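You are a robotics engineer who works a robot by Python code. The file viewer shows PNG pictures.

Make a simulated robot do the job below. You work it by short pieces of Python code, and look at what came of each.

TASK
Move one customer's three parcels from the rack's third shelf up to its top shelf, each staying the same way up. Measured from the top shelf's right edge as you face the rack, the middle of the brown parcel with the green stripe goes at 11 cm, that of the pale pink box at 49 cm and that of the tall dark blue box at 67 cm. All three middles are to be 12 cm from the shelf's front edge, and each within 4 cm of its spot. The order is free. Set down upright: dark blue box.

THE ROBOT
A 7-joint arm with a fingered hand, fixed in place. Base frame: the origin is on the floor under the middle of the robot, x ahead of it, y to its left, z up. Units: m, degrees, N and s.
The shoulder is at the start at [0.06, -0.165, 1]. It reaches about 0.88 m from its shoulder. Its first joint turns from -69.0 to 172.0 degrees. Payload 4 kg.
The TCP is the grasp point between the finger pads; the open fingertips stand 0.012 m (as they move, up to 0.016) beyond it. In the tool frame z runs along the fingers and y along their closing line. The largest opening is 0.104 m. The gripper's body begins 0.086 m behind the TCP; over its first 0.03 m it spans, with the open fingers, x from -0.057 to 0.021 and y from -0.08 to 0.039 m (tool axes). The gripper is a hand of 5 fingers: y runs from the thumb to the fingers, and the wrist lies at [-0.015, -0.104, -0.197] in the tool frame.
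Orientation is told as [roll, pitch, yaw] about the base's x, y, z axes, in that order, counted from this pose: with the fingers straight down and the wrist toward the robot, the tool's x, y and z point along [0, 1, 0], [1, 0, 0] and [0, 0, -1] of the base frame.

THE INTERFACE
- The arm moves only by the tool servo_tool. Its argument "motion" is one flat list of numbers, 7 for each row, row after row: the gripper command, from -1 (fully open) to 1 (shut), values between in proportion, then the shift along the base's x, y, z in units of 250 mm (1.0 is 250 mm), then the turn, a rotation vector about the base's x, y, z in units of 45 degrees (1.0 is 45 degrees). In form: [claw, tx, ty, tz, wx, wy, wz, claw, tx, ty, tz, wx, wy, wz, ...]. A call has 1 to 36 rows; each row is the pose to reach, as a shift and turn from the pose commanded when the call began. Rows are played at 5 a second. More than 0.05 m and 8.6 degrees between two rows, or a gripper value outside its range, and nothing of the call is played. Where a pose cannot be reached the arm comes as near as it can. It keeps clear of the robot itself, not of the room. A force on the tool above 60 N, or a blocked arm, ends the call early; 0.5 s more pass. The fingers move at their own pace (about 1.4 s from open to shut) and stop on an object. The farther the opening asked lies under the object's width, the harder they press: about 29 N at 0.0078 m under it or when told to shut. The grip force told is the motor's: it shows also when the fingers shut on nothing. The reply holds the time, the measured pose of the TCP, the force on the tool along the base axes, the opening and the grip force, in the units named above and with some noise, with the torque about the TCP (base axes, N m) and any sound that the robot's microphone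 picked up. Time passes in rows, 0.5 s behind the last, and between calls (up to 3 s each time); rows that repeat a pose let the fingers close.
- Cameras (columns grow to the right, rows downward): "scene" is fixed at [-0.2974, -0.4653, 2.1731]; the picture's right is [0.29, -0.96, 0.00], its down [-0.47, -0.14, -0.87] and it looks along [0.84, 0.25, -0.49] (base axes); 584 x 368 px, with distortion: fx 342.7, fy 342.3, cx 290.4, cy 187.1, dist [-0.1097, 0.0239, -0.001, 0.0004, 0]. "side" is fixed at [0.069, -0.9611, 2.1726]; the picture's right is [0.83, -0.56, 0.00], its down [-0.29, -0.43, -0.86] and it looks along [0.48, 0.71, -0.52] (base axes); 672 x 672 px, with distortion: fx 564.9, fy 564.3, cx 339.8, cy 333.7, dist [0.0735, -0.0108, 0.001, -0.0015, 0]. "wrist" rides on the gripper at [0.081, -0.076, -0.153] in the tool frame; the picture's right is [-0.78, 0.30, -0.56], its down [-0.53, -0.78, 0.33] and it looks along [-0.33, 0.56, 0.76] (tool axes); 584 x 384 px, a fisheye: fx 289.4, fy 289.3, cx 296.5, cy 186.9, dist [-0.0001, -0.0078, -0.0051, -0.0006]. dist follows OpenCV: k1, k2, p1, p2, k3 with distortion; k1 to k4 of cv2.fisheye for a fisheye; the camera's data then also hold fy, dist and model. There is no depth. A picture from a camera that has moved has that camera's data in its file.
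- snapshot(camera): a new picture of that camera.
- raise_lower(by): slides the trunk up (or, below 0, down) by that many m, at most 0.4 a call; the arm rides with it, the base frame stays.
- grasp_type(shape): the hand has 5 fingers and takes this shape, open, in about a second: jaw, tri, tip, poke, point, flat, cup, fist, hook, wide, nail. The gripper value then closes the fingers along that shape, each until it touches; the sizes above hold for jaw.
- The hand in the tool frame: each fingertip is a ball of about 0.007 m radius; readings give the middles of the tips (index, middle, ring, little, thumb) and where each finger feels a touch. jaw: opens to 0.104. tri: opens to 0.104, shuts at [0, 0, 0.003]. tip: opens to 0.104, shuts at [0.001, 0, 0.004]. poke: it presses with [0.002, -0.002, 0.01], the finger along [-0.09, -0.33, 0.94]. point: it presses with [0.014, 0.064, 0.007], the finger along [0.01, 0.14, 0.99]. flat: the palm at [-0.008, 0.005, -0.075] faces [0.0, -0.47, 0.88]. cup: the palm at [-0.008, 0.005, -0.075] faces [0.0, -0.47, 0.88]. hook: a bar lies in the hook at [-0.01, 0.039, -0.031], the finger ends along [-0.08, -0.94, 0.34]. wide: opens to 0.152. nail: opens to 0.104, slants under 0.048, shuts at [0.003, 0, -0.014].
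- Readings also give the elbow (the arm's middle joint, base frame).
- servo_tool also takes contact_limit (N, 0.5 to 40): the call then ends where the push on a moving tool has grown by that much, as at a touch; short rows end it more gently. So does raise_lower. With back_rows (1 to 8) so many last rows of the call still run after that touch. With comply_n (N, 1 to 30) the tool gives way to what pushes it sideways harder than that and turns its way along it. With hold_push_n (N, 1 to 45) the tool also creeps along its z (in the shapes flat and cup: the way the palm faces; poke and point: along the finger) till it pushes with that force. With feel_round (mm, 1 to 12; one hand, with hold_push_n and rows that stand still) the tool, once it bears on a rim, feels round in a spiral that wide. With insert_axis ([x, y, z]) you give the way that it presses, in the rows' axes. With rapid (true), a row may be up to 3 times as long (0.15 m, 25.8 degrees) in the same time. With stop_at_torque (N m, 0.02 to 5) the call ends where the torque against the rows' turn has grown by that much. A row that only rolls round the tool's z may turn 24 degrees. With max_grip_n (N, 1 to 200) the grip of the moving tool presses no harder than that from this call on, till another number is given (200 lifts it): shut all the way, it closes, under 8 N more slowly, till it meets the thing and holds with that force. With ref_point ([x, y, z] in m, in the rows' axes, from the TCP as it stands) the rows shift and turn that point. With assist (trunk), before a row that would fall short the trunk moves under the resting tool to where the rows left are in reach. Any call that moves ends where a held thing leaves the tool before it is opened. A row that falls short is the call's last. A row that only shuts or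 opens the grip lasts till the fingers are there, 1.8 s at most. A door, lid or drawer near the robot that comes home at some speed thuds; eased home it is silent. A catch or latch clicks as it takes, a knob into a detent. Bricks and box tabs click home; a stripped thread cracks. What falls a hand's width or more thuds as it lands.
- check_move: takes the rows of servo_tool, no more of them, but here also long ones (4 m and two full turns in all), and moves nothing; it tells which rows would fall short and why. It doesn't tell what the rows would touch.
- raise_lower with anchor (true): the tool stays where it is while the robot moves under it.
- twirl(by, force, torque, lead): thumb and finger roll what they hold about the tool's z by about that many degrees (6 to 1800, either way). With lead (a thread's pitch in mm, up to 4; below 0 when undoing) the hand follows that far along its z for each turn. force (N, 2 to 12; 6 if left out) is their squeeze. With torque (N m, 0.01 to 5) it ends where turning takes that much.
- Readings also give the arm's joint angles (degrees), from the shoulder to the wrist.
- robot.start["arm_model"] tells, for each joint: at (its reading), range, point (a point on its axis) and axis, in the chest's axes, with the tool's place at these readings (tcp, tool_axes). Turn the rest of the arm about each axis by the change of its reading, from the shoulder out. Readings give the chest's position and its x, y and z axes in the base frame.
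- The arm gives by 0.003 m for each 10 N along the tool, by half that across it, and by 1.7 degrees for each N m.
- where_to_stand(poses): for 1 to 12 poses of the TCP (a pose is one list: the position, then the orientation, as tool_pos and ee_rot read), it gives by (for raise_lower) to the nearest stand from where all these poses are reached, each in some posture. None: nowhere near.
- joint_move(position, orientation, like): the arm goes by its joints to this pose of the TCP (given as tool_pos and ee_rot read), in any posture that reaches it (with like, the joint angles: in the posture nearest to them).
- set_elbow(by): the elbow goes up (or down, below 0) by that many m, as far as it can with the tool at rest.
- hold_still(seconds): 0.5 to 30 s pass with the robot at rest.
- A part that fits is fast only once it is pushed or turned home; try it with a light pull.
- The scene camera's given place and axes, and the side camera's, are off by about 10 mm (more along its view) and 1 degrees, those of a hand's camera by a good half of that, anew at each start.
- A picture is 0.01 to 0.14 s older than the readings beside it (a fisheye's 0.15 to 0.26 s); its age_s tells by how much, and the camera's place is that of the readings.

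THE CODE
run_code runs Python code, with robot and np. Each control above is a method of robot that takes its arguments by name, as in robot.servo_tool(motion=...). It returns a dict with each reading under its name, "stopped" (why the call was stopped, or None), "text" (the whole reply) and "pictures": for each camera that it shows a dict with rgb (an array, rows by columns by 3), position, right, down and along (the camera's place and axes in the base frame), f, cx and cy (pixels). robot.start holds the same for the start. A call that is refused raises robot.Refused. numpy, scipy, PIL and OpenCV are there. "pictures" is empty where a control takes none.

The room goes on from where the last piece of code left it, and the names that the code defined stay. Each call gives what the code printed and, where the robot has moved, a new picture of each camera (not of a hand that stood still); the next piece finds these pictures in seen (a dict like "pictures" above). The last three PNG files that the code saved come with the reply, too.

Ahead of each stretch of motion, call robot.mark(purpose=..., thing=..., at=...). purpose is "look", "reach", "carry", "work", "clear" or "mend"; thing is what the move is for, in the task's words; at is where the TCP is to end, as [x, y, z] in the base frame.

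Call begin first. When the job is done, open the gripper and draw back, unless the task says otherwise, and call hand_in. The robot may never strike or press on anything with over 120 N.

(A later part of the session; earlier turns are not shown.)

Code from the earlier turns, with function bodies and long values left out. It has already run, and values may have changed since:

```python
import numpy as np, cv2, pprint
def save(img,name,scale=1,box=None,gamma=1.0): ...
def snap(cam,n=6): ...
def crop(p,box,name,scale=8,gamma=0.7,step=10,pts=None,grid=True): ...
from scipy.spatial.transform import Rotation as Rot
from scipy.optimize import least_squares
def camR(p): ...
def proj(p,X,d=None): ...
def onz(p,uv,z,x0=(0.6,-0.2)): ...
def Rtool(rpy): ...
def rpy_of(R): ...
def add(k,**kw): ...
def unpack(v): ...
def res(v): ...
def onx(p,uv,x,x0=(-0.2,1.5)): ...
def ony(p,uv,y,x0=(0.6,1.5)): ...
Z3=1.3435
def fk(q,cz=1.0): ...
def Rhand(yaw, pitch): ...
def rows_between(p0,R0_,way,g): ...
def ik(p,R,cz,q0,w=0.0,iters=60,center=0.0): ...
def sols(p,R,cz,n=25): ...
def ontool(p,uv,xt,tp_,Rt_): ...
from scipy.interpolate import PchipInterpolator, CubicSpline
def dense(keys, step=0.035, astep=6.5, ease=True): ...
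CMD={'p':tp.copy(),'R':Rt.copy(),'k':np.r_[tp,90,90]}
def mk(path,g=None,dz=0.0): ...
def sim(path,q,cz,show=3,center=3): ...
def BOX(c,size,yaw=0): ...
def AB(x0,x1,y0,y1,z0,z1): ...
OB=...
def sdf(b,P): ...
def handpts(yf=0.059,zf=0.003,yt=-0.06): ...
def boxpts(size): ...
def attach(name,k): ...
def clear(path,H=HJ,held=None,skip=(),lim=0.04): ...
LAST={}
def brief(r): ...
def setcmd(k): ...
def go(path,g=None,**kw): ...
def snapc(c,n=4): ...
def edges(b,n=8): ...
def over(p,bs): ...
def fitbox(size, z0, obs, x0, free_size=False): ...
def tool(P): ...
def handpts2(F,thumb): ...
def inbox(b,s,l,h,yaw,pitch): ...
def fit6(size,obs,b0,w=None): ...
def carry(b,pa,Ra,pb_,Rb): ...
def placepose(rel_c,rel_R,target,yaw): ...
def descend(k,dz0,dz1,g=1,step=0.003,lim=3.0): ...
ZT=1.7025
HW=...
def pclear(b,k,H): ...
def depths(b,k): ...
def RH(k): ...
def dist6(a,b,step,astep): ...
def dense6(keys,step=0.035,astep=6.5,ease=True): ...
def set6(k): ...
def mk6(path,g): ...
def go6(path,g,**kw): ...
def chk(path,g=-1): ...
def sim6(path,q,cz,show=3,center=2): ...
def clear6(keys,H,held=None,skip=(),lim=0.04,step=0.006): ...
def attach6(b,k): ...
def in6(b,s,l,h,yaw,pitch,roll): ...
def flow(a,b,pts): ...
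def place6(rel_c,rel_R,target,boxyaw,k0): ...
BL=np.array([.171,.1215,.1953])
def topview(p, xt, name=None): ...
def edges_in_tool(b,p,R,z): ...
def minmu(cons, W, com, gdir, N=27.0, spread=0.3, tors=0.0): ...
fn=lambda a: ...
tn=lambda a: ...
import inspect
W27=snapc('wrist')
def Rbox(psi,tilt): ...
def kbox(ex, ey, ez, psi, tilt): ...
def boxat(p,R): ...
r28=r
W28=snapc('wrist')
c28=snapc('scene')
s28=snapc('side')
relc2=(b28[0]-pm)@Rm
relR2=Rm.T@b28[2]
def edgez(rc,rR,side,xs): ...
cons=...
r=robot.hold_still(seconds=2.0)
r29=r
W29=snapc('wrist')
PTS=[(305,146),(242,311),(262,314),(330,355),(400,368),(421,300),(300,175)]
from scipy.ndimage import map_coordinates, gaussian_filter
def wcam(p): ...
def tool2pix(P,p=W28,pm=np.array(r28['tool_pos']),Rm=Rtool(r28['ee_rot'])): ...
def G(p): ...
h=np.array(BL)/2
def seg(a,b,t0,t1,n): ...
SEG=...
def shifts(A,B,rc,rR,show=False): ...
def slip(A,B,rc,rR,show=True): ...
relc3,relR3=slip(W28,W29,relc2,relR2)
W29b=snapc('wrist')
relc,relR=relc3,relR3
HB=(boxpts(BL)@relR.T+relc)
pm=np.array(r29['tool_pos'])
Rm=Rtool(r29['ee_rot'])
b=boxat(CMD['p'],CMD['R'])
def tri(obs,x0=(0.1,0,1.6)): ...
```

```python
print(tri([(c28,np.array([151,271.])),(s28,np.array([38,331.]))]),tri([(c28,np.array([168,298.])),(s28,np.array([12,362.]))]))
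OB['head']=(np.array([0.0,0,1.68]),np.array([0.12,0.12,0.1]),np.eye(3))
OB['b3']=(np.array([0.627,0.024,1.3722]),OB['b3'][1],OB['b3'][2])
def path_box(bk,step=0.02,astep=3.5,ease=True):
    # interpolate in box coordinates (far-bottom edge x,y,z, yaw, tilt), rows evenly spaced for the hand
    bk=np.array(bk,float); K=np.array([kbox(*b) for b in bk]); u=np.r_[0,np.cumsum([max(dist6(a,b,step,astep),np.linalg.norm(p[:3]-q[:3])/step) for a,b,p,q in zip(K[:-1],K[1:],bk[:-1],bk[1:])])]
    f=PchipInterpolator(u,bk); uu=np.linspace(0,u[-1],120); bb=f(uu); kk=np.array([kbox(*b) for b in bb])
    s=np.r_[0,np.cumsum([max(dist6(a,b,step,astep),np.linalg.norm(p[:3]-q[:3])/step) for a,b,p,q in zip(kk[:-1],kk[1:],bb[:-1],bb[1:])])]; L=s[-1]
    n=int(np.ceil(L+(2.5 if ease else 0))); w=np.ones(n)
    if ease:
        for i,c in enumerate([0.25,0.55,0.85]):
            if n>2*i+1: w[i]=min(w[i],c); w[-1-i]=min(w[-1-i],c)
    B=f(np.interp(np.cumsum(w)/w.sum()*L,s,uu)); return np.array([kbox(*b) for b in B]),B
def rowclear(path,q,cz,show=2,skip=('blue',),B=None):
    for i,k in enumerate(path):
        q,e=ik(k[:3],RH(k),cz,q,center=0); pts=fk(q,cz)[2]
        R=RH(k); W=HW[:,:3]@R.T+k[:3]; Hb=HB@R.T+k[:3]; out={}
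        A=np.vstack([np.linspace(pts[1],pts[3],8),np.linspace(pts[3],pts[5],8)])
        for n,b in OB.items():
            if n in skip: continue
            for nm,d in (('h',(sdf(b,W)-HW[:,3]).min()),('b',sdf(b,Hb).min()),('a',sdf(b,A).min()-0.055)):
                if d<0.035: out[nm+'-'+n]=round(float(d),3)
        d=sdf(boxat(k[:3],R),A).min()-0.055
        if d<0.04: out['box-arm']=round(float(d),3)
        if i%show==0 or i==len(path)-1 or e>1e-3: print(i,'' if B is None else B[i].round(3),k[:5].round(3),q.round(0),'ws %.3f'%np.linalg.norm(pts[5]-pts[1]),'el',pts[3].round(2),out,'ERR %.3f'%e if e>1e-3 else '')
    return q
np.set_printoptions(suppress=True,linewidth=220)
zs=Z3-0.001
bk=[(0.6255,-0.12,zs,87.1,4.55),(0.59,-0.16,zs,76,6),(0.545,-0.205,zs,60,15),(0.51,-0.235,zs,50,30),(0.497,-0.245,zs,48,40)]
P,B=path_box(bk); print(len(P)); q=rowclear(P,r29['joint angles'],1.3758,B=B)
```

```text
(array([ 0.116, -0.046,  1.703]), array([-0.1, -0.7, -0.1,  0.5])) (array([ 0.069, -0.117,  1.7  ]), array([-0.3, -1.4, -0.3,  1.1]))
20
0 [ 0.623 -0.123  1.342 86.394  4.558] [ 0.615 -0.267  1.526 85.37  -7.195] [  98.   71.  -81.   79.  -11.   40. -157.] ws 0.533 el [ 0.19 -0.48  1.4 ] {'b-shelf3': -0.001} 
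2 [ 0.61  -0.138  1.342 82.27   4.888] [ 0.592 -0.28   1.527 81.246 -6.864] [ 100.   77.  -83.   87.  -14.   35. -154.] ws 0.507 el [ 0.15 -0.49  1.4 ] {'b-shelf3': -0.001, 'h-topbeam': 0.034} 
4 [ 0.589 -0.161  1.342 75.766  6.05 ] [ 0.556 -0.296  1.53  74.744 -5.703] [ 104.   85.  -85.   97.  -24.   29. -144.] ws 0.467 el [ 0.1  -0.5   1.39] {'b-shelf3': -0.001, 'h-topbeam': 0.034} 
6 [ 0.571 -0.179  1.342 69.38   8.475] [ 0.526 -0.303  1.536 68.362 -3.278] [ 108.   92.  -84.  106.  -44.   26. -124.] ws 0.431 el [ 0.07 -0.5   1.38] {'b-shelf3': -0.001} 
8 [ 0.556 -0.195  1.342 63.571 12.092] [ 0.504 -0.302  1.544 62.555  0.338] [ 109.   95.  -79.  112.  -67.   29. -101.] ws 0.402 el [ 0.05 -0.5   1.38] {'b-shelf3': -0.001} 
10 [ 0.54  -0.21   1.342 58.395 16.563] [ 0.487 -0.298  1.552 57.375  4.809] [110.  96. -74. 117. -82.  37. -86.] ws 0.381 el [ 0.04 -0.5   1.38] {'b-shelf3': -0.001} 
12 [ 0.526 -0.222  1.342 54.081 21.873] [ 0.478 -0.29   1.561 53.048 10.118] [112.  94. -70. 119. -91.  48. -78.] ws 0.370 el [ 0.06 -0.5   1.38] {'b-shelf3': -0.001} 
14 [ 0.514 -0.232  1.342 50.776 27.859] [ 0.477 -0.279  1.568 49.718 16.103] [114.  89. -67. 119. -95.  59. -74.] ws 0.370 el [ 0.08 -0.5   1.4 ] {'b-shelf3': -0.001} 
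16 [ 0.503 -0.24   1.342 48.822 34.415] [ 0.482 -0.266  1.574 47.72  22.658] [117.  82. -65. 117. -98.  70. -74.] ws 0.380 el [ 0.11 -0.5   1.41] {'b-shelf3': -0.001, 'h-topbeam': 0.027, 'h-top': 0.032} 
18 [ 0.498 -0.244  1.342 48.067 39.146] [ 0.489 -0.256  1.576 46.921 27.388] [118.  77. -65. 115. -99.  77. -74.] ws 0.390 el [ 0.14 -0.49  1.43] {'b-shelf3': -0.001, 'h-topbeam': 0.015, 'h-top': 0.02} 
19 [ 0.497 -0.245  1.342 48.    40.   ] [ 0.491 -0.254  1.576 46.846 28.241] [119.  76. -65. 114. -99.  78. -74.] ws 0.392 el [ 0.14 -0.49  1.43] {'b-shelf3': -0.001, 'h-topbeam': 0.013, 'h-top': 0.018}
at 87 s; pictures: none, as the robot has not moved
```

```python
OB['head']=(np.array([0.01,0,1.68]),np.array([0.11,0.125,0.08]),np.eye(3))
bk=[(0.6255,-0.12,Z3-0.0013,87.1,4.55),(0.585,-0.165,Z3-0.001,75,6.5),(0.535,-0.215,Z3-0.0005,58,14),(0.502,-0.245,Z3,48.5,25),(0.494,-0.251,Z3+0.001,46,34),(0.490,-0.254,Z3+0.004,45.5,41.5)]
P2,B2=path_box(bk,step=0.018,astep=3.3); print(len(P2)); q2=rowclear(P2,r29['joint angles'],1.3758,B=B2); chk(P2,1)
# the rest of the way, to see that it exists
bk3=[B2[-1],(0.44,-0.27,Z3+0.008,46,47),(0.36,-0.29,Z3+0.035,49,49),(0.285,-0.29,Z3+0.13,53,49),(0.27,-0.25,Z3+0.25,55,49),(0.295,-0.17,ZT-0.02,55,49),(0.37,-0.08,ZT+0.022,55,47),(0.45,0.0,ZT+0.016,55,42),(0.495,0.035,ZT+0.006,55,37.5)]
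P3,B3=path_box(bk3,step=0.026,astep=3.3); print(len(P3)); q3=rowclear(P3,q2,1.41,B=B3)
```

```text
23
0 [ 0.623 -0.122  1.342 86.494  4.573] [ 0.616 -0.266  1.526 85.47  -7.18 ] [  98.   71.  -81.   79.  -11.   40. -157.] ws 0.534 el [ 0.19 -0.48  1.4 ] {'b-shelf3': -0.001} 
2 [ 0.611 -0.136  1.342 82.961  4.919] [ 0.595 -0.279  1.527 81.937 -6.834] [  99.   76.  -82.   86.  -13.   36. -154.] ws 0.511 el [ 0.16 -0.49  1.4 ] {'b-shelf3': -0.001} 
4 [ 0.593 -0.157  1.342 77.439  5.953] [ 0.564 -0.293  1.53  76.417 -5.8  ] [ 103.   84.  -84.   95.  -21.   30. -147.] ws 0.477 el [ 0.12 -0.5   1.39] {'b-shelf3': -0.001, 'h-topbeam': 0.03, 'h-top': 0.035} 
6 [ 0.574 -0.176  1.343 71.387  7.504] [ 0.532 -0.304  1.534 70.368 -4.249] [ 107.   90.  -85.  103.  -36.   26. -132.] ws 0.442 el [ 0.08 -0.5   1.38] {'b-shelf3': -0.001} 
8 [ 0.557 -0.193  1.343 65.472  9.808] [ 0.506 -0.309  1.539 64.455 -1.945] [ 108.   96.  -81.  110.  -57.   26. -111.] ws 0.410 el [ 0.05 -0.5   1.38] {'b-shelf3': -0.001} 
10 [ 0.541 -0.209  1.343 59.861 12.776] [ 0.484 -0.311  1.546 58.844  1.022] [107.  99. -75. 116. -74.  30. -93.] ws 0.384 el [ 0.03 -0.5   1.37] {'b-shelf3': -0.001} 
12 [ 0.524 -0.225  1.343 54.807 16.602] [ 0.466 -0.31   1.553 53.787  4.847] [108. 100. -70. 120. -85.  38. -82.] ws 0.365 el [ 0.02 -0.5   1.37] {'b-shelf3': -0.0} 
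14 [ 0.509 -0.239  1.343 50.602 21.347] [ 0.456 -0.305  1.561 49.57   9.592] [109.  98. -65. 122. -92.  49. -75.] ws 0.356 el [ 0.03 -0.5   1.38] {'b-shelf3': -0.0} 
16 [ 0.5   -0.247  1.344 47.715 26.978] [ 0.458 -0.294  1.569 46.661 15.222] [111.  92. -61. 121. -96.  61. -72.] ws 0.358 el [ 0.06 -0.5   1.39] {'b-shelf3': 0.0} 
18 [ 0.495 -0.251  1.344 46.113 33.113] [ 0.469 -0.279  1.575 45.021 21.356] [112.  85. -59. 119. -99.  72. -72.] ws 0.370 el [ 0.1  -0.5   1.41] {'b-shelf3': 0.001, 'h-topbeam': 0.03, 'h-top': 0.035} 
20 [ 0.491 -0.253  1.346 45.572 38.961] [ 0.482 -0.265  1.579 44.429 27.203] [ 114.   77.  -59.  116. -100.   80.  -73.] ws 0.386 el [ 0.14 -0.49  1.42] {'b-shelf3': 0.003, 'h-topbeam': 0.015, 'h-top': 0.02} 
22 [ 0.49  -0.254  1.348 45.5   41.5  ] [ 0.488 -0.258  1.581 44.329 29.741] [ 115.   74.  -59.  114. -101.   83.  -74.] ws 0.395 el [ 0.15 -0.49  1.43] {'b-shelf3': 0.004, 'h-topbeam': 0.009, 'h-top': 0.013} 
23 every row is in reach
34
0 [ 0.484 -0.256  1.348 45.51  42.327] [ 0.484 -0.258  1.581 44.329 30.568] [ 112.   78.  -60.  119. -102.   80.  -72.] ws 0.370 el [ 0.14 -0.49  1.45] {'b-shelf3': 0.004, 'h-topbeam': 0.009, 'h-top': 0.014} 
2 [ 0.45  -0.267  1.35  45.854 46.397] [ 0.461 -0.257  1.584 44.618 34.637] [115.  78. -59. 119. -98.  86. -74.] ws 0.368 el [ 0.14 -0.49  1.46] {'b-shelf3': 0.007, 'h-topbeam': 0.008, 'h-top': 0.012} 
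4 [ 0.401 -0.282  1.361 47.164 48.352] [ 0.418 -0.266  1.593 45.898 36.592] [119.  80. -56. 120. -92.  92. -78.] ws 0.364 el [ 0.12 -0.5   1.46] {'b-shelf3': 0.017, 'h-topbeam': 0.015, 'h-top': 0.02} 
6 [ 0.355 -0.29   1.382 49.244 49.   ] [ 0.372 -0.271  1.614 47.966 37.239] [124.  81. -52. 119. -85.  98. -80.] ws 0.371 el [ 0.11 -0.5   1.46] {'h-topbeam': 0.023, 'b-topbeam': 0.028, 'h-top': 0.028, 'b-top': 0.031} 
8 [ 0.317 -0.29   1.417 51.063 49.   ] [ 0.334 -0.271  1.649 49.786 37.239] [129.  77. -49. 114. -81. 106. -81.] ws 0.393 el [ 0.12 -0.49  1.48] {} 
10 [ 0.289 -0.29   1.46  52.643 49.   ] [ 0.306 -0.27   1.693 51.365 37.239] [136.  70. -47. 106. -81. 114. -81.] ws 0.429 el [ 0.14 -0.48  1.51] {} 
12 [ 0.278 -0.284  1.51  53.867 49.   ] [ 0.294 -0.264  1.743 52.59  37.239] [151.  65. -60.  96. -79. 115. -84.] ws 0.473 el [ 0.13 -0.46  1.56] {'box-arm': 0.036} 
14 [ 0.272 -0.267  1.559 54.738 49.   ] [ 0.288 -0.246  1.791 53.46  37.239] [159.  57. -68.  85. -79. 115. -86.] ws 0.513 el [ 0.12 -0.44  1.6 ] {'box-arm': 0.032} 
16 [ 0.27  -0.243  1.605 55.    49.   ] [ 0.286 -0.223  1.838 53.723 37.239] [164.  49. -72.  74. -80. 115. -89.] ws 0.551 el [ 0.12 -0.41  1.64] {'box-arm': 0.027} 
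18 [ 0.279 -0.212  1.646 55.    49.   ] [ 0.294 -0.191  1.878 53.723 37.239] [166.  39. -73.  63. -82. 115. -91.] ws 0.585 el [ 0.12 -0.36  1.68] {'box-arm': 0.024} 
20 [ 0.293 -0.175  1.679 55.    49.   ] [ 0.309 -0.154  1.912 53.723 37.239] [167.  30. -74.  50. -85. 113. -94.] ws 0.614 el [ 0.12 -0.31  1.71] {'box-arm': 0.024} 
22 [ 0.318 -0.136  1.704 55.    48.618] [ 0.333 -0.117  1.937 53.729 36.857] [168.  20. -76.  37. -87. 111. -98.] ws 0.639 el [ 0.13 -0.26  1.73] {'box-arm': 0.028} 
24 [ 0.351 -0.1    1.721 55.    47.655] [ 0.364 -0.084  1.954 53.745 35.895] [ 167.    9.  -77.   20.  -89.  107. -105.] ws 0.657 el [ 0.13 -0.2   1.74] {'a-head': 0.004, 'box-arm': 0.037} 
26 [ 0.386 -0.062  1.724 55.    46.282] [ 0.396 -0.051  1.957 53.766 34.522] [ 166.    2.  -78.   12.  -90.  103. -106.] ws 0.661 el [ 0.14 -0.16  1.74] {'b-topbeam': 0.026, 'b-top': 0.024, 'a-head': -0.02} ERR 0.003
27 [ 0.404 -0.043  1.723 55.    45.262] [ 0.412 -0.035  1.957 53.781 33.502] [ 164.    3.  -77.   15.  -90.  101. -103.] ws 0.660 el [ 0.15 -0.16  1.74] {'b-topbeam': 0.023, 'b-top': 0.021, 'a-head': -0.018} ERR 0.003
28 [ 0.423 -0.025  1.721 55.    44.036] [ 0.427 -0.021  1.955 53.797 32.276] [ 163.    1.  -77.   14.  -90.   98. -102.] ws 0.660 el [ 0.16 -0.15  1.74] {'b-topbeam': 0.021, 'b-top': 0.019, 'a-head': -0.023} ERR 0.003
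29 [ 0.442 -0.007  1.719 55.    42.64 ] [ 0.443 -0.008  1.953 53.815 30.881] [ 162.   -1.  -77.   11.  -90.   96. -102.] ws 0.661 el [ 0.16 -0.14  1.73] {'b-topbeam': 0.019, 'b-top': 0.017, 'a-head': -0.031} ERR 0.003
30 [ 0.461  0.01   1.717 55.    41.025] [ 0.459  0.003  1.95  53.834 29.266] [ 161.   -4.  -77.    7.  -90.   93. -103.] ws 0.661 el [ 0.17 -0.12  1.73] {'b-topbeam': 0.016, 'b-top': 0.014, 'a-head': -0.039} 
31 [ 0.479  0.023  1.713 55.    39.301] [ 0.472  0.011  1.946 53.853 27.542] [ 160.   -7.  -77.    2.  -90.   91. -104.] ws 0.661 el [ 0.17 -0.1   1.73] {'b-topbeam': 0.012, 'b-top': 0.01, 'a-head': -0.045} ERR 0.002
32 [ 0.49   0.031  1.71  55.    38.074] [ 0.48   0.015  1.943 53.866 26.315] [ 159.   -7.  -77.    2.  -90.   89. -103.] ws 0.661 el [ 0.17 -0.1   1.73] {'b-topbeam': 0.009, 'b-top': 0.007, 'a-head': -0.043} ERR 0.005
33 [ 0.495  0.035  1.708 55.    37.5  ] [ 0.484  0.017  1.941 53.871 25.742] [ 159.   -7.  -77.    2.  -90.   89. -103.] ws 0.661 el [ 0.18 -0.1   1.72] {'b-topbeam': 0.008, 'b-top': 0.006, 'a-head': -0.042} ERR 0.007
at 87 s; pictures: scene, wrist, side
```

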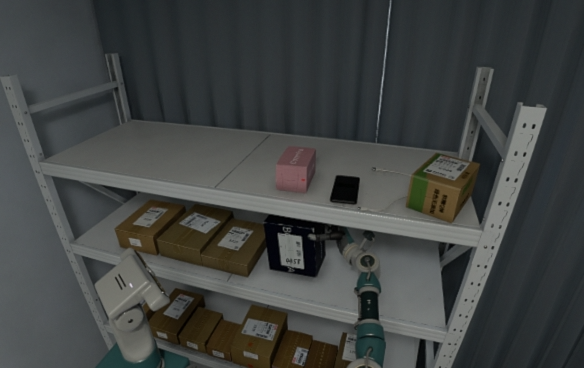

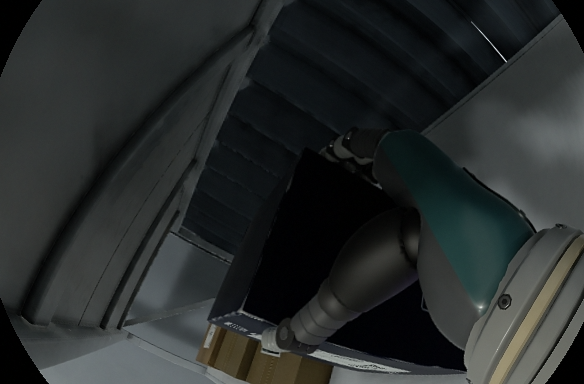

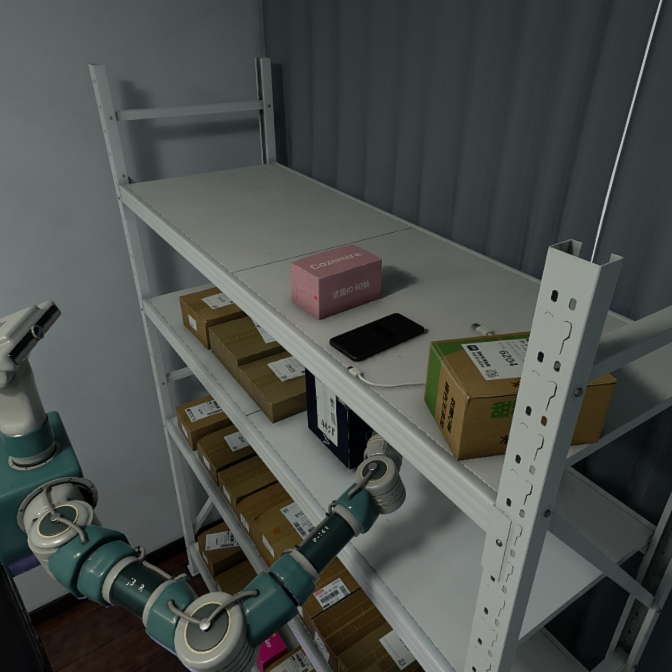

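```python
def Rbox(psi,tilt,roll=0): 
    # roll>0: thumb side (box +y) lower
    return Rot.from_euler('z',psi,degrees=True).as_matrix()@Rot.from_euler('x',-roll,degrees=True).as_matrix()@Rot.from_euler('y',tilt,degrees=True).as_matrix()
def kbox(ex,ey,ez,psi,tilt,roll=0):
    # far-bottom edge: middle over (ex,ey), lowest corner at height ez
    Rb=Rbox(psi,tilt,roll); c=np.array([ex,ey,ez+abs(np.sin(np.radians(roll)))*BL[1]/2])+Rb@np.array([-BL[0]/2,0,BL[2]/2]); Rw=Rb@relR.T
    a=least_squares(lambda a:Rot.from_matrix(RH(np.r_[0,0,0,a])@Rw.T).as_rotvec(),[psi,tilt-10,0]).x
    return np.r_[c-Rw@relc,a]
for roll in (-10,0,8,15,22):
    print('roll',roll)
    for tilt in (38,42,46,50,54):
        gd=relR@(Rbox(0,tilt,roll).T@np.array([0,0,-1.]))
        k=kbox(0,0,ZT+0.012,0,tilt,roll); w=k[:3]+RH(k)@np.array([-0.015,-0.104,-0.197]); dz=w[2]-1.41
        print('  ',tilt,[minmu(cons,8.7,relc,gd,N=28,spread=0.6,tors=to) for to in(0,0.004)],'wrist off',w[:2].round(3),'dz %.3f'%dz,'edge reach %.3f'%(np.sqrt(max(0,0.652**2-dz**2))+np.hypot(*w[:2])))
```

```text
roll -10
   38 [0.5, 0.39] wrist off [-0.201  0.051] dz 0.635 edge reach 0.357
   42 [0.42, 0.32] wrist off [-0.179  0.049] dz 0.648 edge reach 0.261
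   46 [0.35, 0.3] wrist off [-0.156  0.047] dz 0.659 edge reach 0.163
   50 [0.29, 0.29] wrist off [-0.133  0.045] dz 0.669 edge reach 0.140
   54 [0.35, 0.3] wrist off [-0.109  0.044] dz 0.677 edge reach 0.117
roll 0
   38 [0.55, 0.44] wrist off [-0.201  0.106] dz 0.610 edge reach 0.457
   42 [0.47, 0.38] wrist off [-0.179  0.106] dz 0.623 edge reach 0.399
   46 [0.4, 0.34] wrist off [-0.156  0.106] dz 0.635 edge reach 0.336
   50 [0.34, 0.34] wrist off [-0.133  0.106] dz 0.645 edge reach 0.264
   54 [0.39, 0.34] wrist off [-0.109  0.106] dz 0.654 edge reach 0.152
roll 8
   38 [0.59, 0.47] wrist off [-0.201  0.148] dz 0.601 edge reach 0.502
   42 [0.5, 0.41] wrist off [-0.179  0.15 ] dz 0.614 edge reach 0.452
   46 [0.43, 0.38] wrist off [-0.156  0.151] dz 0.626 edge reach 0.401
   50 [0.38, 0.38] wrist off [-0.133  0.153] dz 0.636 edge reach 0.348
   54 [0.42, 0.38] wrist off [-0.109  0.154] dz 0.644 edge reach 0.291
roll 15
   38 [0.61, 0.49] wrist off [-0.201  0.182] dz 0.588 edge reach 0.552
   42 [0.53, 0.44] wrist off [-0.179  0.185] dz 0.601 edge reach 0.511
   46 [0.46, 0.41] wrist off [-0.156  0.188] dz 0.612 edge reach 0.469
   50 [0.42, 0.41] wrist off [-0.133  0.191] dz 0.622 edge reach 0.428
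   54 [0.44, 0.41] wrist off [-0.109  0.193] dz 0.630 edge reach 0.389
roll 22
   38 [0.62, 0.51] wrist off [-0.201  0.213] dz 0.571 edge reach 0.607
   42 [0.55, 0.46] wrist off [-0.179  0.218] dz 0.583 edge reach 0.573
   46 [0.48, 0.43] wrist off [-0.156  0.222] dz 0.594 edge reach 0.540
   50 [0.44, 0.44] wrist off [-0.133  0.226] dz 0.603 edge reach 0.509
   54 [0.47, 0.44] wrist off [-0.109  0.229] dz 0.611 edge reach 0.481
at 87 s; pictures: none, as the robot has not moved
```

```python
HW2=HW.copy(); 
def kcor(cx,cy,cz,psi,tilt,roll):
    # thumb-side far-bottom corner at (cx,cy,cz)
    Rb=Rbox(psi,tilt,roll); c=np.array([cx,cy,cz])+Rb@np.array([-BL[0]/2,-BL[1]/2,BL[2]/2]); Rw=Rb@relR.T
    a=least_squares(lambda a:Rot.from_matrix(RH(np.r_[0,0,0,a])@Rw.T).as_rotvec(),[psi,tilt-10,0]).x
    return np.r_[c-Rw@relc,a]
for psi in (45,55,65,75):
  for roll in (0,8,14,20):
    o=[]
    for tilt in (30,40,48):
        k=kcor(0.465,-0.22,Z3+0.004,psi,tilt,roll); R=RH(k); W=HW[:,:3]@R.T+k[:3]
        o.append((min((sdf(OB[n],W)-HW[:,3]).min() for n in('topbeam','top')).round(3),min(sdf(OB[n],HB@R.T+k[:3]).min() for n in('topbeam','top')).round(3)))
    print(psi,roll,np.array(o).ravel(),k.round(3))
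```

```text
45 0 [ 0.033  0.053  0.006  0.048 -0.012  0.052] [ 0.524 -0.248  1.58  43.739 36.24  -0.817]
45 8 [ 0.03   0.042  0.005  0.039 -0.008  0.04 ] [  0.501  -0.225   1.587  37.941  35.658 -10.677]
45 14 [ 0.024  0.031  0.008  0.031 -0.007  0.033] [  0.483  -0.207   1.588  33.761  34.702 -17.926]
45 20 [ 0.022  0.027  0.005  0.024 -0.     0.029] [  0.465  -0.19    1.587  29.814  33.329 -24.974]
55 0 [ 0.028  0.053  0.002  0.048 -0.02   0.051] [ 0.528 -0.238  1.58  53.739 36.24  -0.817]
55 8 [ 0.026  0.043  0.004  0.039 -0.01   0.04 ] [  0.501  -0.219   1.587  47.941  35.658 -10.677]
55 14 [ 0.022  0.033  0.008  0.031 -0.007  0.033] [  0.481  -0.204   1.588  43.761  34.702 -17.926]
55 20 [ 0.02   0.027  0.004  0.025 -0.     0.029] [  0.46   -0.19    1.587  39.814  33.329 -24.974]
65 0 [ 0.023  0.053 -0.009  0.048 -0.031  0.05 ] [ 0.53  -0.226  1.58  63.739 36.24  -0.817]
65 8 [ 0.022  0.043  0.     0.039 -0.01   0.04 ] [  0.501  -0.213   1.587  57.941  35.658 -10.677]
65 14 [ 0.023  0.036  0.001  0.031 -0.007  0.033] [  0.478  -0.202   1.588  53.761  34.702 -17.926]
65 20 [ 0.017  0.027  0.004  0.027 -0.     0.029] [  0.455  -0.191   1.587  49.814  33.329 -24.974]
75 0 [ 0.01   0.053 -0.019  0.048 -0.034  0.05 ] [ 0.531 -0.215  1.58  73.739 36.24  -0.817]
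75 8 [ 0.021  0.043 -0.001  0.039 -0.015  0.04 ] [  0.499  -0.206   1.587  67.941  35.658 -10.677]
75 14 [ 0.019  0.036  0.001  0.031 -0.008  0.033] [  0.474  -0.2     1.588  63.761  34.702 -17.926]
75 20 [ 0.017  0.028  0.005  0.027 -0.002  0.029] [  0.45   -0.193   1.587  59.814  33.329 -24.974]
at 87 s; pictures: none, as the robot has not moved
```

```python
def path_cor(bk,step=0.02,astep=3.5,ease=(True,True)):
    bk=np.array(bk,float); K=np.array([kcor(*b) for b in bk]); dd=lambda K,B:np.r_[0,np.cumsum([max(dist6(a,b,step,astep),np.linalg.norm(p[:3]-q[:3])/step) for a,b,p,q in zip(K[:-1],K[1:],B[:-1],B[1:])])]
    u=dd(K,bk); f=PchipInterpolator(u,bk); uu=np.linspace(0,u[-1],150); bb=f(uu); kk=np.array([kcor(*b) for b in bb]); s=dd(kk,bb); L=s[-1]
    n=int(np.ceil(L+1.35*sum(ease))); w=np.ones(n)
    for i,c in enumerate([0.25,0.55,0.85]):
        if n>2*i+1:
            if ease[0]: w[i]=min(w[i],c)
            if ease[1]: w[-1-i]=min(w[-1-i],c)
    B=f(np.interp(np.cumsum(w)/w.sum()*L,s,uu)); return np.array([kcor(*b) for b in B]),B
def cor_of(b): 
    p=np.radians(b[3]); return (b[0]-np.sin(p)*BL[1]/2,b[1]+np.cos(p)*BL[1]/2,b[2],b[3],b[4],0)
bk=[(0.6255,-0.12,Z3-0.0013,87.1,4.55),(0.585,-0.165,Z3-0.001,74,6.5),(0.533,-0.215,Z3-0.0005,56,14),(0.497,-0.245,Z3,46,25),(0.488,-0.251,Z3+0.001,43.5,34),(0.484,-0.254,Z3+0.004,43,41)]
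P2,B2=path_box(bk,step=0.018,astep=3.3); print(len(P2)); q2=rowclear(P2,r29['joint angles'],1.3758,B=B2,show=4)
c0=cor_of(B2[-1]); print(c0)
bk3=[c0,(0.40,-0.222,Z3+0.006,45,45,2),(0.335,-0.245,Z3+0.016,51,49,7),(0.285,-0.255,Z3+0.07,58,50,11),(0.272,-0.24,Z3+0.18,65,50,14),(0.285,-0.175,ZT-0.07,70,49.5,18),(0.335,-0.09,ZT+0.01,73,48.5,21),(0.42,-0.02,ZT+0.02,75,47,22),(0.50,0.035,ZT+0.008,75,44,22)]
P3,B3=path_cor(bk3,step=0.026,astep=3.3); print(len(P3)); q3=rowclear(P3,q2,1.41,B=B3)
allp=np.vstack([P2[2::4],P3[1::2],P3[-1:]]); print(len(allp)); print(robot.check_move(motion=mk6(allp,1))['text'])
```

```text
23
0 [ 0.623 -0.122  1.342 86.438  4.576] [ 0.616 -0.266  1.526 85.413 -7.176] [  98.   71.  -81.   79.  -11.   40. -157.] ws 0.534 el [ 0.19 -0.48  1.4 ] {'b-shelf3': -0.001} 
4 [ 0.593 -0.157  1.342 76.679  5.941] [ 0.562 -0.293  1.53  75.657 -5.812] [ 103.   84.  -85.   96.  -22.   29. -146.] ws 0.473 el [ 0.11 -0.5   1.39] {'b-shelf3': -0.001, 'h-topbeam': 0.031} 
8 [ 0.558 -0.192  1.343 64.329  9.611] [ 0.504 -0.308  1.539 63.312 -2.142] [ 108.   96.  -81.  112.  -60.   25. -107.] ws 0.403 el [ 0.04 -0.5   1.37] {'b-shelf3': -0.001} 
12 [ 0.523 -0.223  1.343 53.208 16.096] [ 0.462 -0.308  1.552 52.188  4.341] [108. 101. -69. 122. -89.  38. -77.] ws 0.355 el [ 0.01 -0.5   1.37] {'b-shelf3': -0.0} 
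16 [ 0.495 -0.246  1.344 45.476 26.269] [ 0.45  -0.294  1.568 44.426 14.513] [110.  93. -60. 124. -98.  62. -68.] ws 0.346 el [ 0.05 -0.5   1.39] {'b-shelf3': 0.0} 
20 [ 0.485 -0.253  1.346 43.086 38.417] [ 0.474 -0.266  1.579 41.949 26.659] [ 114.   78.  -58.  118. -102.   82.  -70.] ws 0.376 el [ 0.14 -0.49  1.42] {'b-shelf3': 0.003, 'h-topbeam': 0.018, 'h-top': 0.023} 
22 [ 0.484 -0.254  1.348 43.    41.   ] [ 0.48  -0.26   1.581 41.835 29.241] [ 115.   74.  -58.  116. -103.   86.  -71.] ws 0.385 el [ 0.15 -0.49  1.43] {'b-shelf3': 0.004, 'h-topbeam': 0.011, 'h-top': 0.016} 
(np.float64(0.4425685996262032), np.float64(-0.20957026262663542), np.float64(1.3475), np.float64(43.00000000000001), np.float64(41.00000000000001), 0)
33
0 [ 0.436 -0.211  1.348 43.206 41.659  0.235] [ 0.475 -0.259  1.582 41.898 29.895] [ 112.   79.  -59.  121. -103.   82.  -69.] ws 0.359 el [ 0.13 -0.49  1.45] {'b-shelf3': 0.004, 'h-topbeam': 0.011, 'h-top': 0.016} 
2 [ 0.401 -0.222  1.349 44.913 44.89   1.918] [ 0.446 -0.253  1.585 42.449 33.069] [115.  79. -57. 123. -99.  87. -72.] ws 0.350 el [ 0.13 -0.5   1.45] {'b-shelf3': 0.008, 'h-topbeam': 0.017, 'h-top': 0.022} 
4 [ 0.353 -0.239  1.355 49.007 48.199  5.502] [ 0.398 -0.248  1.593 43.707 36.123] [119.  82. -53. 126. -92.  91. -77.] ws 0.336 el [ 0.11 -0.5   1.45] {'b-shelf3': 0.023, 'h-topbeam': 0.022, 'b-topbeam': 0.032, 'h-top': 0.026} 
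6 [ 0.312 -0.25   1.373 53.637 49.547  8.665] [ 0.35  -0.243  1.612 45.722 37.088] [124.  83. -49. 126. -85.  95. -82.] ws 0.336 el [ 0.1  -0.5   1.45] {'h-topbeam': 0.033} 
8 [ 0.286 -0.255  1.411 57.761 49.998 10.884] [ 0.316 -0.239  1.65  48.057 37.188] [129.  78. -45. 120. -80. 101. -85.] ws 0.363 el [ 0.12 -0.49  1.48] {} 
10 [ 0.277 -0.251  1.459 61.389 50.    12.416] [ 0.3   -0.23   1.699 50.546 36.917] [134.  70. -44. 112. -80. 106. -88.] ws 0.403 el [ 0.14 -0.48  1.51] {} 
12 [ 0.272 -0.243  1.509 64.219 50.    13.58 ] [ 0.291 -0.219  1.749 52.521 36.689] [139.  62. -44. 102. -82. 109. -91.] ws 0.445 el [ 0.16 -0.46  1.55] {'b-topbeam': 0.03, 'b-top': 0.03} 
14 [ 0.273 -0.228  1.557 66.667 49.94  15.125] [ 0.285 -0.2    1.797 53.877 36.304] [144.  54. -45.  93. -85. 111. -93.] ws 0.483 el [ 0.17 -0.43  1.59] {'box-arm': 0.032} 
16 [ 0.279 -0.2    1.6   68.621 49.725 16.742] [ 0.282 -0.171  1.84  54.78  35.731] [148.  46. -47.  85. -88. 111. -95.] ws 0.515 el [ 0.18 -0.4   1.63] {'box-arm': 0.031} 
18 [ 0.287 -0.169  1.64  70.289 49.445 18.273] [ 0.283 -0.138  1.88  55.524 35.094] [152.  39. -49.  76. -91. 109. -98.] ws 0.545 el [ 0.18 -0.36  1.66] {'box-arm': 0.034} 
20 [ 0.302 -0.137  1.678 71.529 49.115 19.595] [ 0.292 -0.106  1.918 56.042 34.448] [ 155.   31.  -50.   66.  -94.  107. -102.] ws 0.576 el [ 0.17 -0.33  1.69] {} 
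22 [ 0.326 -0.102  1.708 72.633 48.674 20.726] [ 0.31  -0.071  1.947 56.637 33.743] [ 157.   24.  -52.   56.  -97.  103. -106.] ws 0.601 el [ 0.17 -0.29  1.71] {} 
24 [ 0.36  -0.065  1.718 73.894 48.082 21.492] [ 0.34  -0.036  1.957 57.727 33.   ] [ 156.   20.  -53.   51.  -98.   98. -107.] ws 0.612 el [ 0.18 -0.26  1.71] {} 
26 [ 0.402 -0.034  1.722 74.862 47.392 21.941] [ 0.378 -0.007  1.961 58.788 32.259] [ 154.   16.  -54.   47. -100.   92. -109.] ws 0.622 el [ 0.2  -0.24  1.71] {'a-head': 0.031} 
28 [ 0.444 -0.003  1.721 75.    46.317 22.   ] [ 0.419  0.019  1.961 59.461 31.284] [ 151.   12.  -55.   42. -101.   87. -111.] ws 0.631 el [ 0.21 -0.22  1.71] {'b-topbeam': 0.021, 'b-top': 0.019, 'a-head': 0.021} 
30 [ 0.483  0.024  1.715 75.    44.771 22.   ] [ 0.456  0.04   1.955 60.262 29.9  ] [ 149.    9.  -55.   39. -102.   82. -111.] ws 0.635 el [ 0.23 -0.2   1.71] {'b-topbeam': 0.019, 'b-top': 0.012, 'a-head': 0.018} 
32 [ 0.5    0.035  1.71  75.    44.    22.   ] [ 0.472  0.048  1.95  60.652 29.208] [ 147.    8.  -55.   39. -103.   80. -111.] ws 0.636 el [ 0.23 -0.2   1.7 ] {'b-topbeam': 0.032, 'b-top': 0.008, 'a-head': 0.019} 
23
would fall short: row 21, 22, 23 (row 21: the arm is stretched; short by 0.024 m and 1.0 degrees; no clear posture reaches the last pose from here; it does with the tool turned by [11.0, -9.0, -4.0] degrees about the base axes; with assist the robot looks for a place from which the rows are in reach)
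fingertips at the last pose, as now bent (base frame): [[0.531, 0.031, 1.982], [0.534, 0.022, 1.967], [0.535, 0.01, 1.955], [0.526, -0.015, 1.952], [0.409, 0.062, 1.924]]
at 87 s; pictures: scene, wrist, side
```

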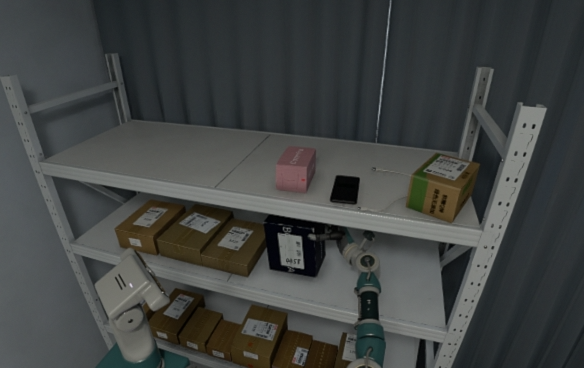

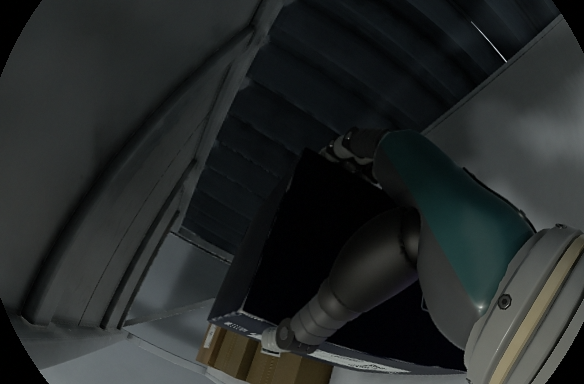

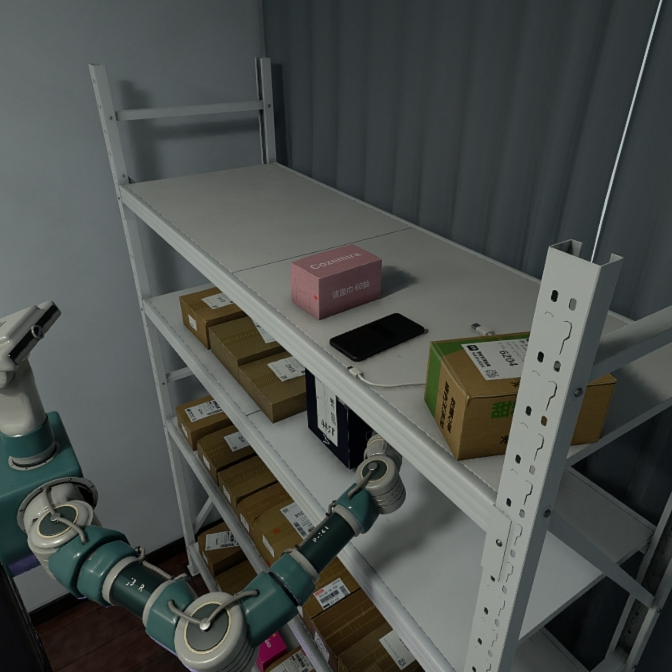

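```python
def wsd(k,cz):
    w=k[:3]+RH(k)@np.array([-0.015,-0.104,-0.197]); return np.linalg.norm(w-np.array([0.0615,-0.1663,cz]))
for dz in (0,-0.01,-0.02,-0.03,-0.039):
    a=allp.copy(); a[12:,2]+=dz
    print(dz,[round(wsd(k,1.3758),3) for k in a[-5:]],robot.check_move(motion=mk6(a,1))['text'].split('\n')[0])
k=P3[-1]; print(robot.where_to_stand(poses=[list(map(float,np.r_[k[:3],rpy_of(RH(k))]))])['text'])
print(fk(np.array([147,8,-55,2,-103,80,-111.]),1.3758)[2].round(3))
```

```text
0 [np.float64(0.651), np.float64(0.66), np.float64(0.666), np.float64(0.668), np.float64(0.668)] would fall short: row 21, 22, 23 (row 21: the arm is stretched; short by 0.024 m and 1.0 degrees; no clear posture reaches the last pose from here; it does with the tool turned by [11.0, -9.0, -4.0] degrees about the base axes; with assist the robot looks for a place from which the rows are in reach)
-0.01 [np.float64(0.641), np.float64(0.65), np.float64(0.656), np.float64(0.658), np.float64(0.659)] every row is in reach
-0.02 [np.float64(0.631), np.float64(0.641), np.float64(0.647), np.float64(0.649), np.float64(0.649)] every row is in reach
-0.03 [np.float64(0.621), np.float64(0.631), np.float64(0.638), np.float64(0.64), np.float64(0.64)] every row is in reach
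-0.039 [np.float64(0.612), np.float64(0.622), np.float64(0.629), np.float64(0.632), np.float64(0.632)] every row is in reach
by: None
[[ 0.06  -0.094  1.376]
 [ 0.06  -0.164  1.376]
 [ 0.115 -0.178  1.461]
 [ 0.234 -0.195  1.667]
 [ 0.297 -0.222  1.746]
 [ 0.411 -0.246  1.93 ]
 [ 0.459 -0.227  1.913]]
at 87 s; pictures: scene, wrist, side
```

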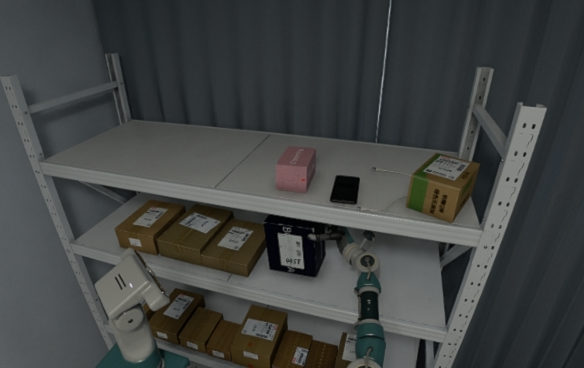

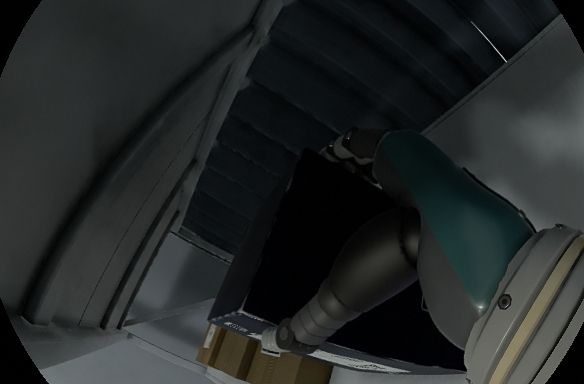

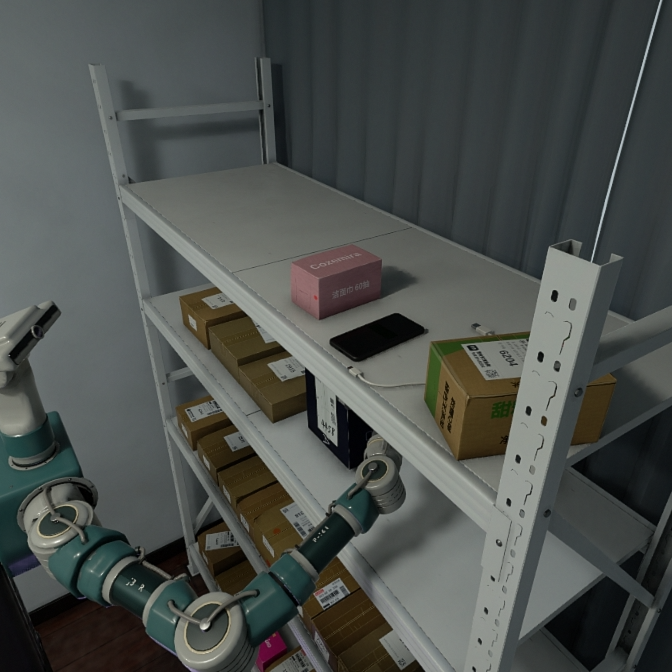

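```python
chk(P2,1)
robot.mark(purpose="carry",thing="tall dark blue box",at=[float(v) for v in P2[-1][:3]])
r=go6(np.vstack([P2,P2[-1],P2[-1]]),1.0); r30=r
W30=snapc('wrist'); c30=snapc('scene'); s30=snapc('side')
rc,rR=slip(W29,W30,relc,relR)
pm=np.array(r['tool_pos']); Rm=Rtool(r['ee_rot']); bb=(pm+Rm@rc,np.array(BL)/2,Rm@rR)
print([(bb[0]+bb[2]@(bb[1]*np.array([1,s,-1]))-[0,0,Z3]).round(4) for s in(1,-1)],Rot.from_matrix(bb[2]).as_euler('xyz',degrees=True))
crop(W30,(180,100,500,384),'w.png',4,gamma=0.5,step=20,pts=over(W30,[bb]))
crop(c30,(260,195,400,320),'c.png',8,gamma=0.55,step=10,pts=over(c30,[bb]))
crop(s30,(200,370,400,560),'s.png',6,gamma=0.55,step=10,pts=over(s30,[bb]))
```

```text
23 every row is in reach
stopped None | time 91.8 | tool_pos [0.4811, -0.2607, 1.5792] | ee_rot [60.5, -0.4, -47.9] | contact_force [-0.4, -1.2, -7.0] | torque [-0.05, 0.03, 0.01] | grip_width 0.1215 | grip_force 28.8 | joint angles [114.9, 73.9, -57.4, 116.7, -102.8, 86.6, -69.9] | elbow [0.1536, -0.4879, 1.4352] | chest position [0.0027, -0.0053, 1.3784] | 
mean force [-0.06, -0.17, -6.7]
fingertips [[0.0059, 0.067, -0.0027], [-0.012, 0.0663, -0.0012], [-0.0285, 0.067, -0.0037], [-0.0428, 0.0633, -0.0225], [-0.0014, -0.0707, -0.0042]]
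touch [[0.0061, 0.0625, -0.008], [-0.0119, 0.0622, -0.0004], [-0.0278, 0.062, -0.0099], [-0.0442, 0.0619, -0.0183], [-0.0016, -0.0649, -0.0133]]
joints allow a turn about the tool's z of [270.0, -70.0]
pos err [ 0.0011 -0.0012 -0.0019] rot err [-0.1  0.3 -0. ]
top-near [-7.0, -4.1, 0.1, -0.75, -0.75, -0.3, -0.5, -0.35, -0.45, -0.3, -0.25, -0.5, -3.0, -0.6]
front-near [0.65, 0.7, 0.9, 0.75, 1.25, 0.9, 0.9, 1.05, 1.05, 0.35, 0.85, 0.75]
back-near [-4.05, -6.45, 1.4]
top-front [-0.95, -0.6, -0.4, -0.25, -0.15, -0.0]
shift mm [-0.22 -0.46 -0.48] rot deg [-0.43 -0.3   0.04] rms 1.33 29
[array([ 0.4418, -0.2121,  0.002 ]), array([ 0.524 , -0.3016,  0.002 ])] [-0.0174 41.5569 42.538 ]
at 92 s; pictures: scene, wrist, side, w.png, c.png, s.png
```

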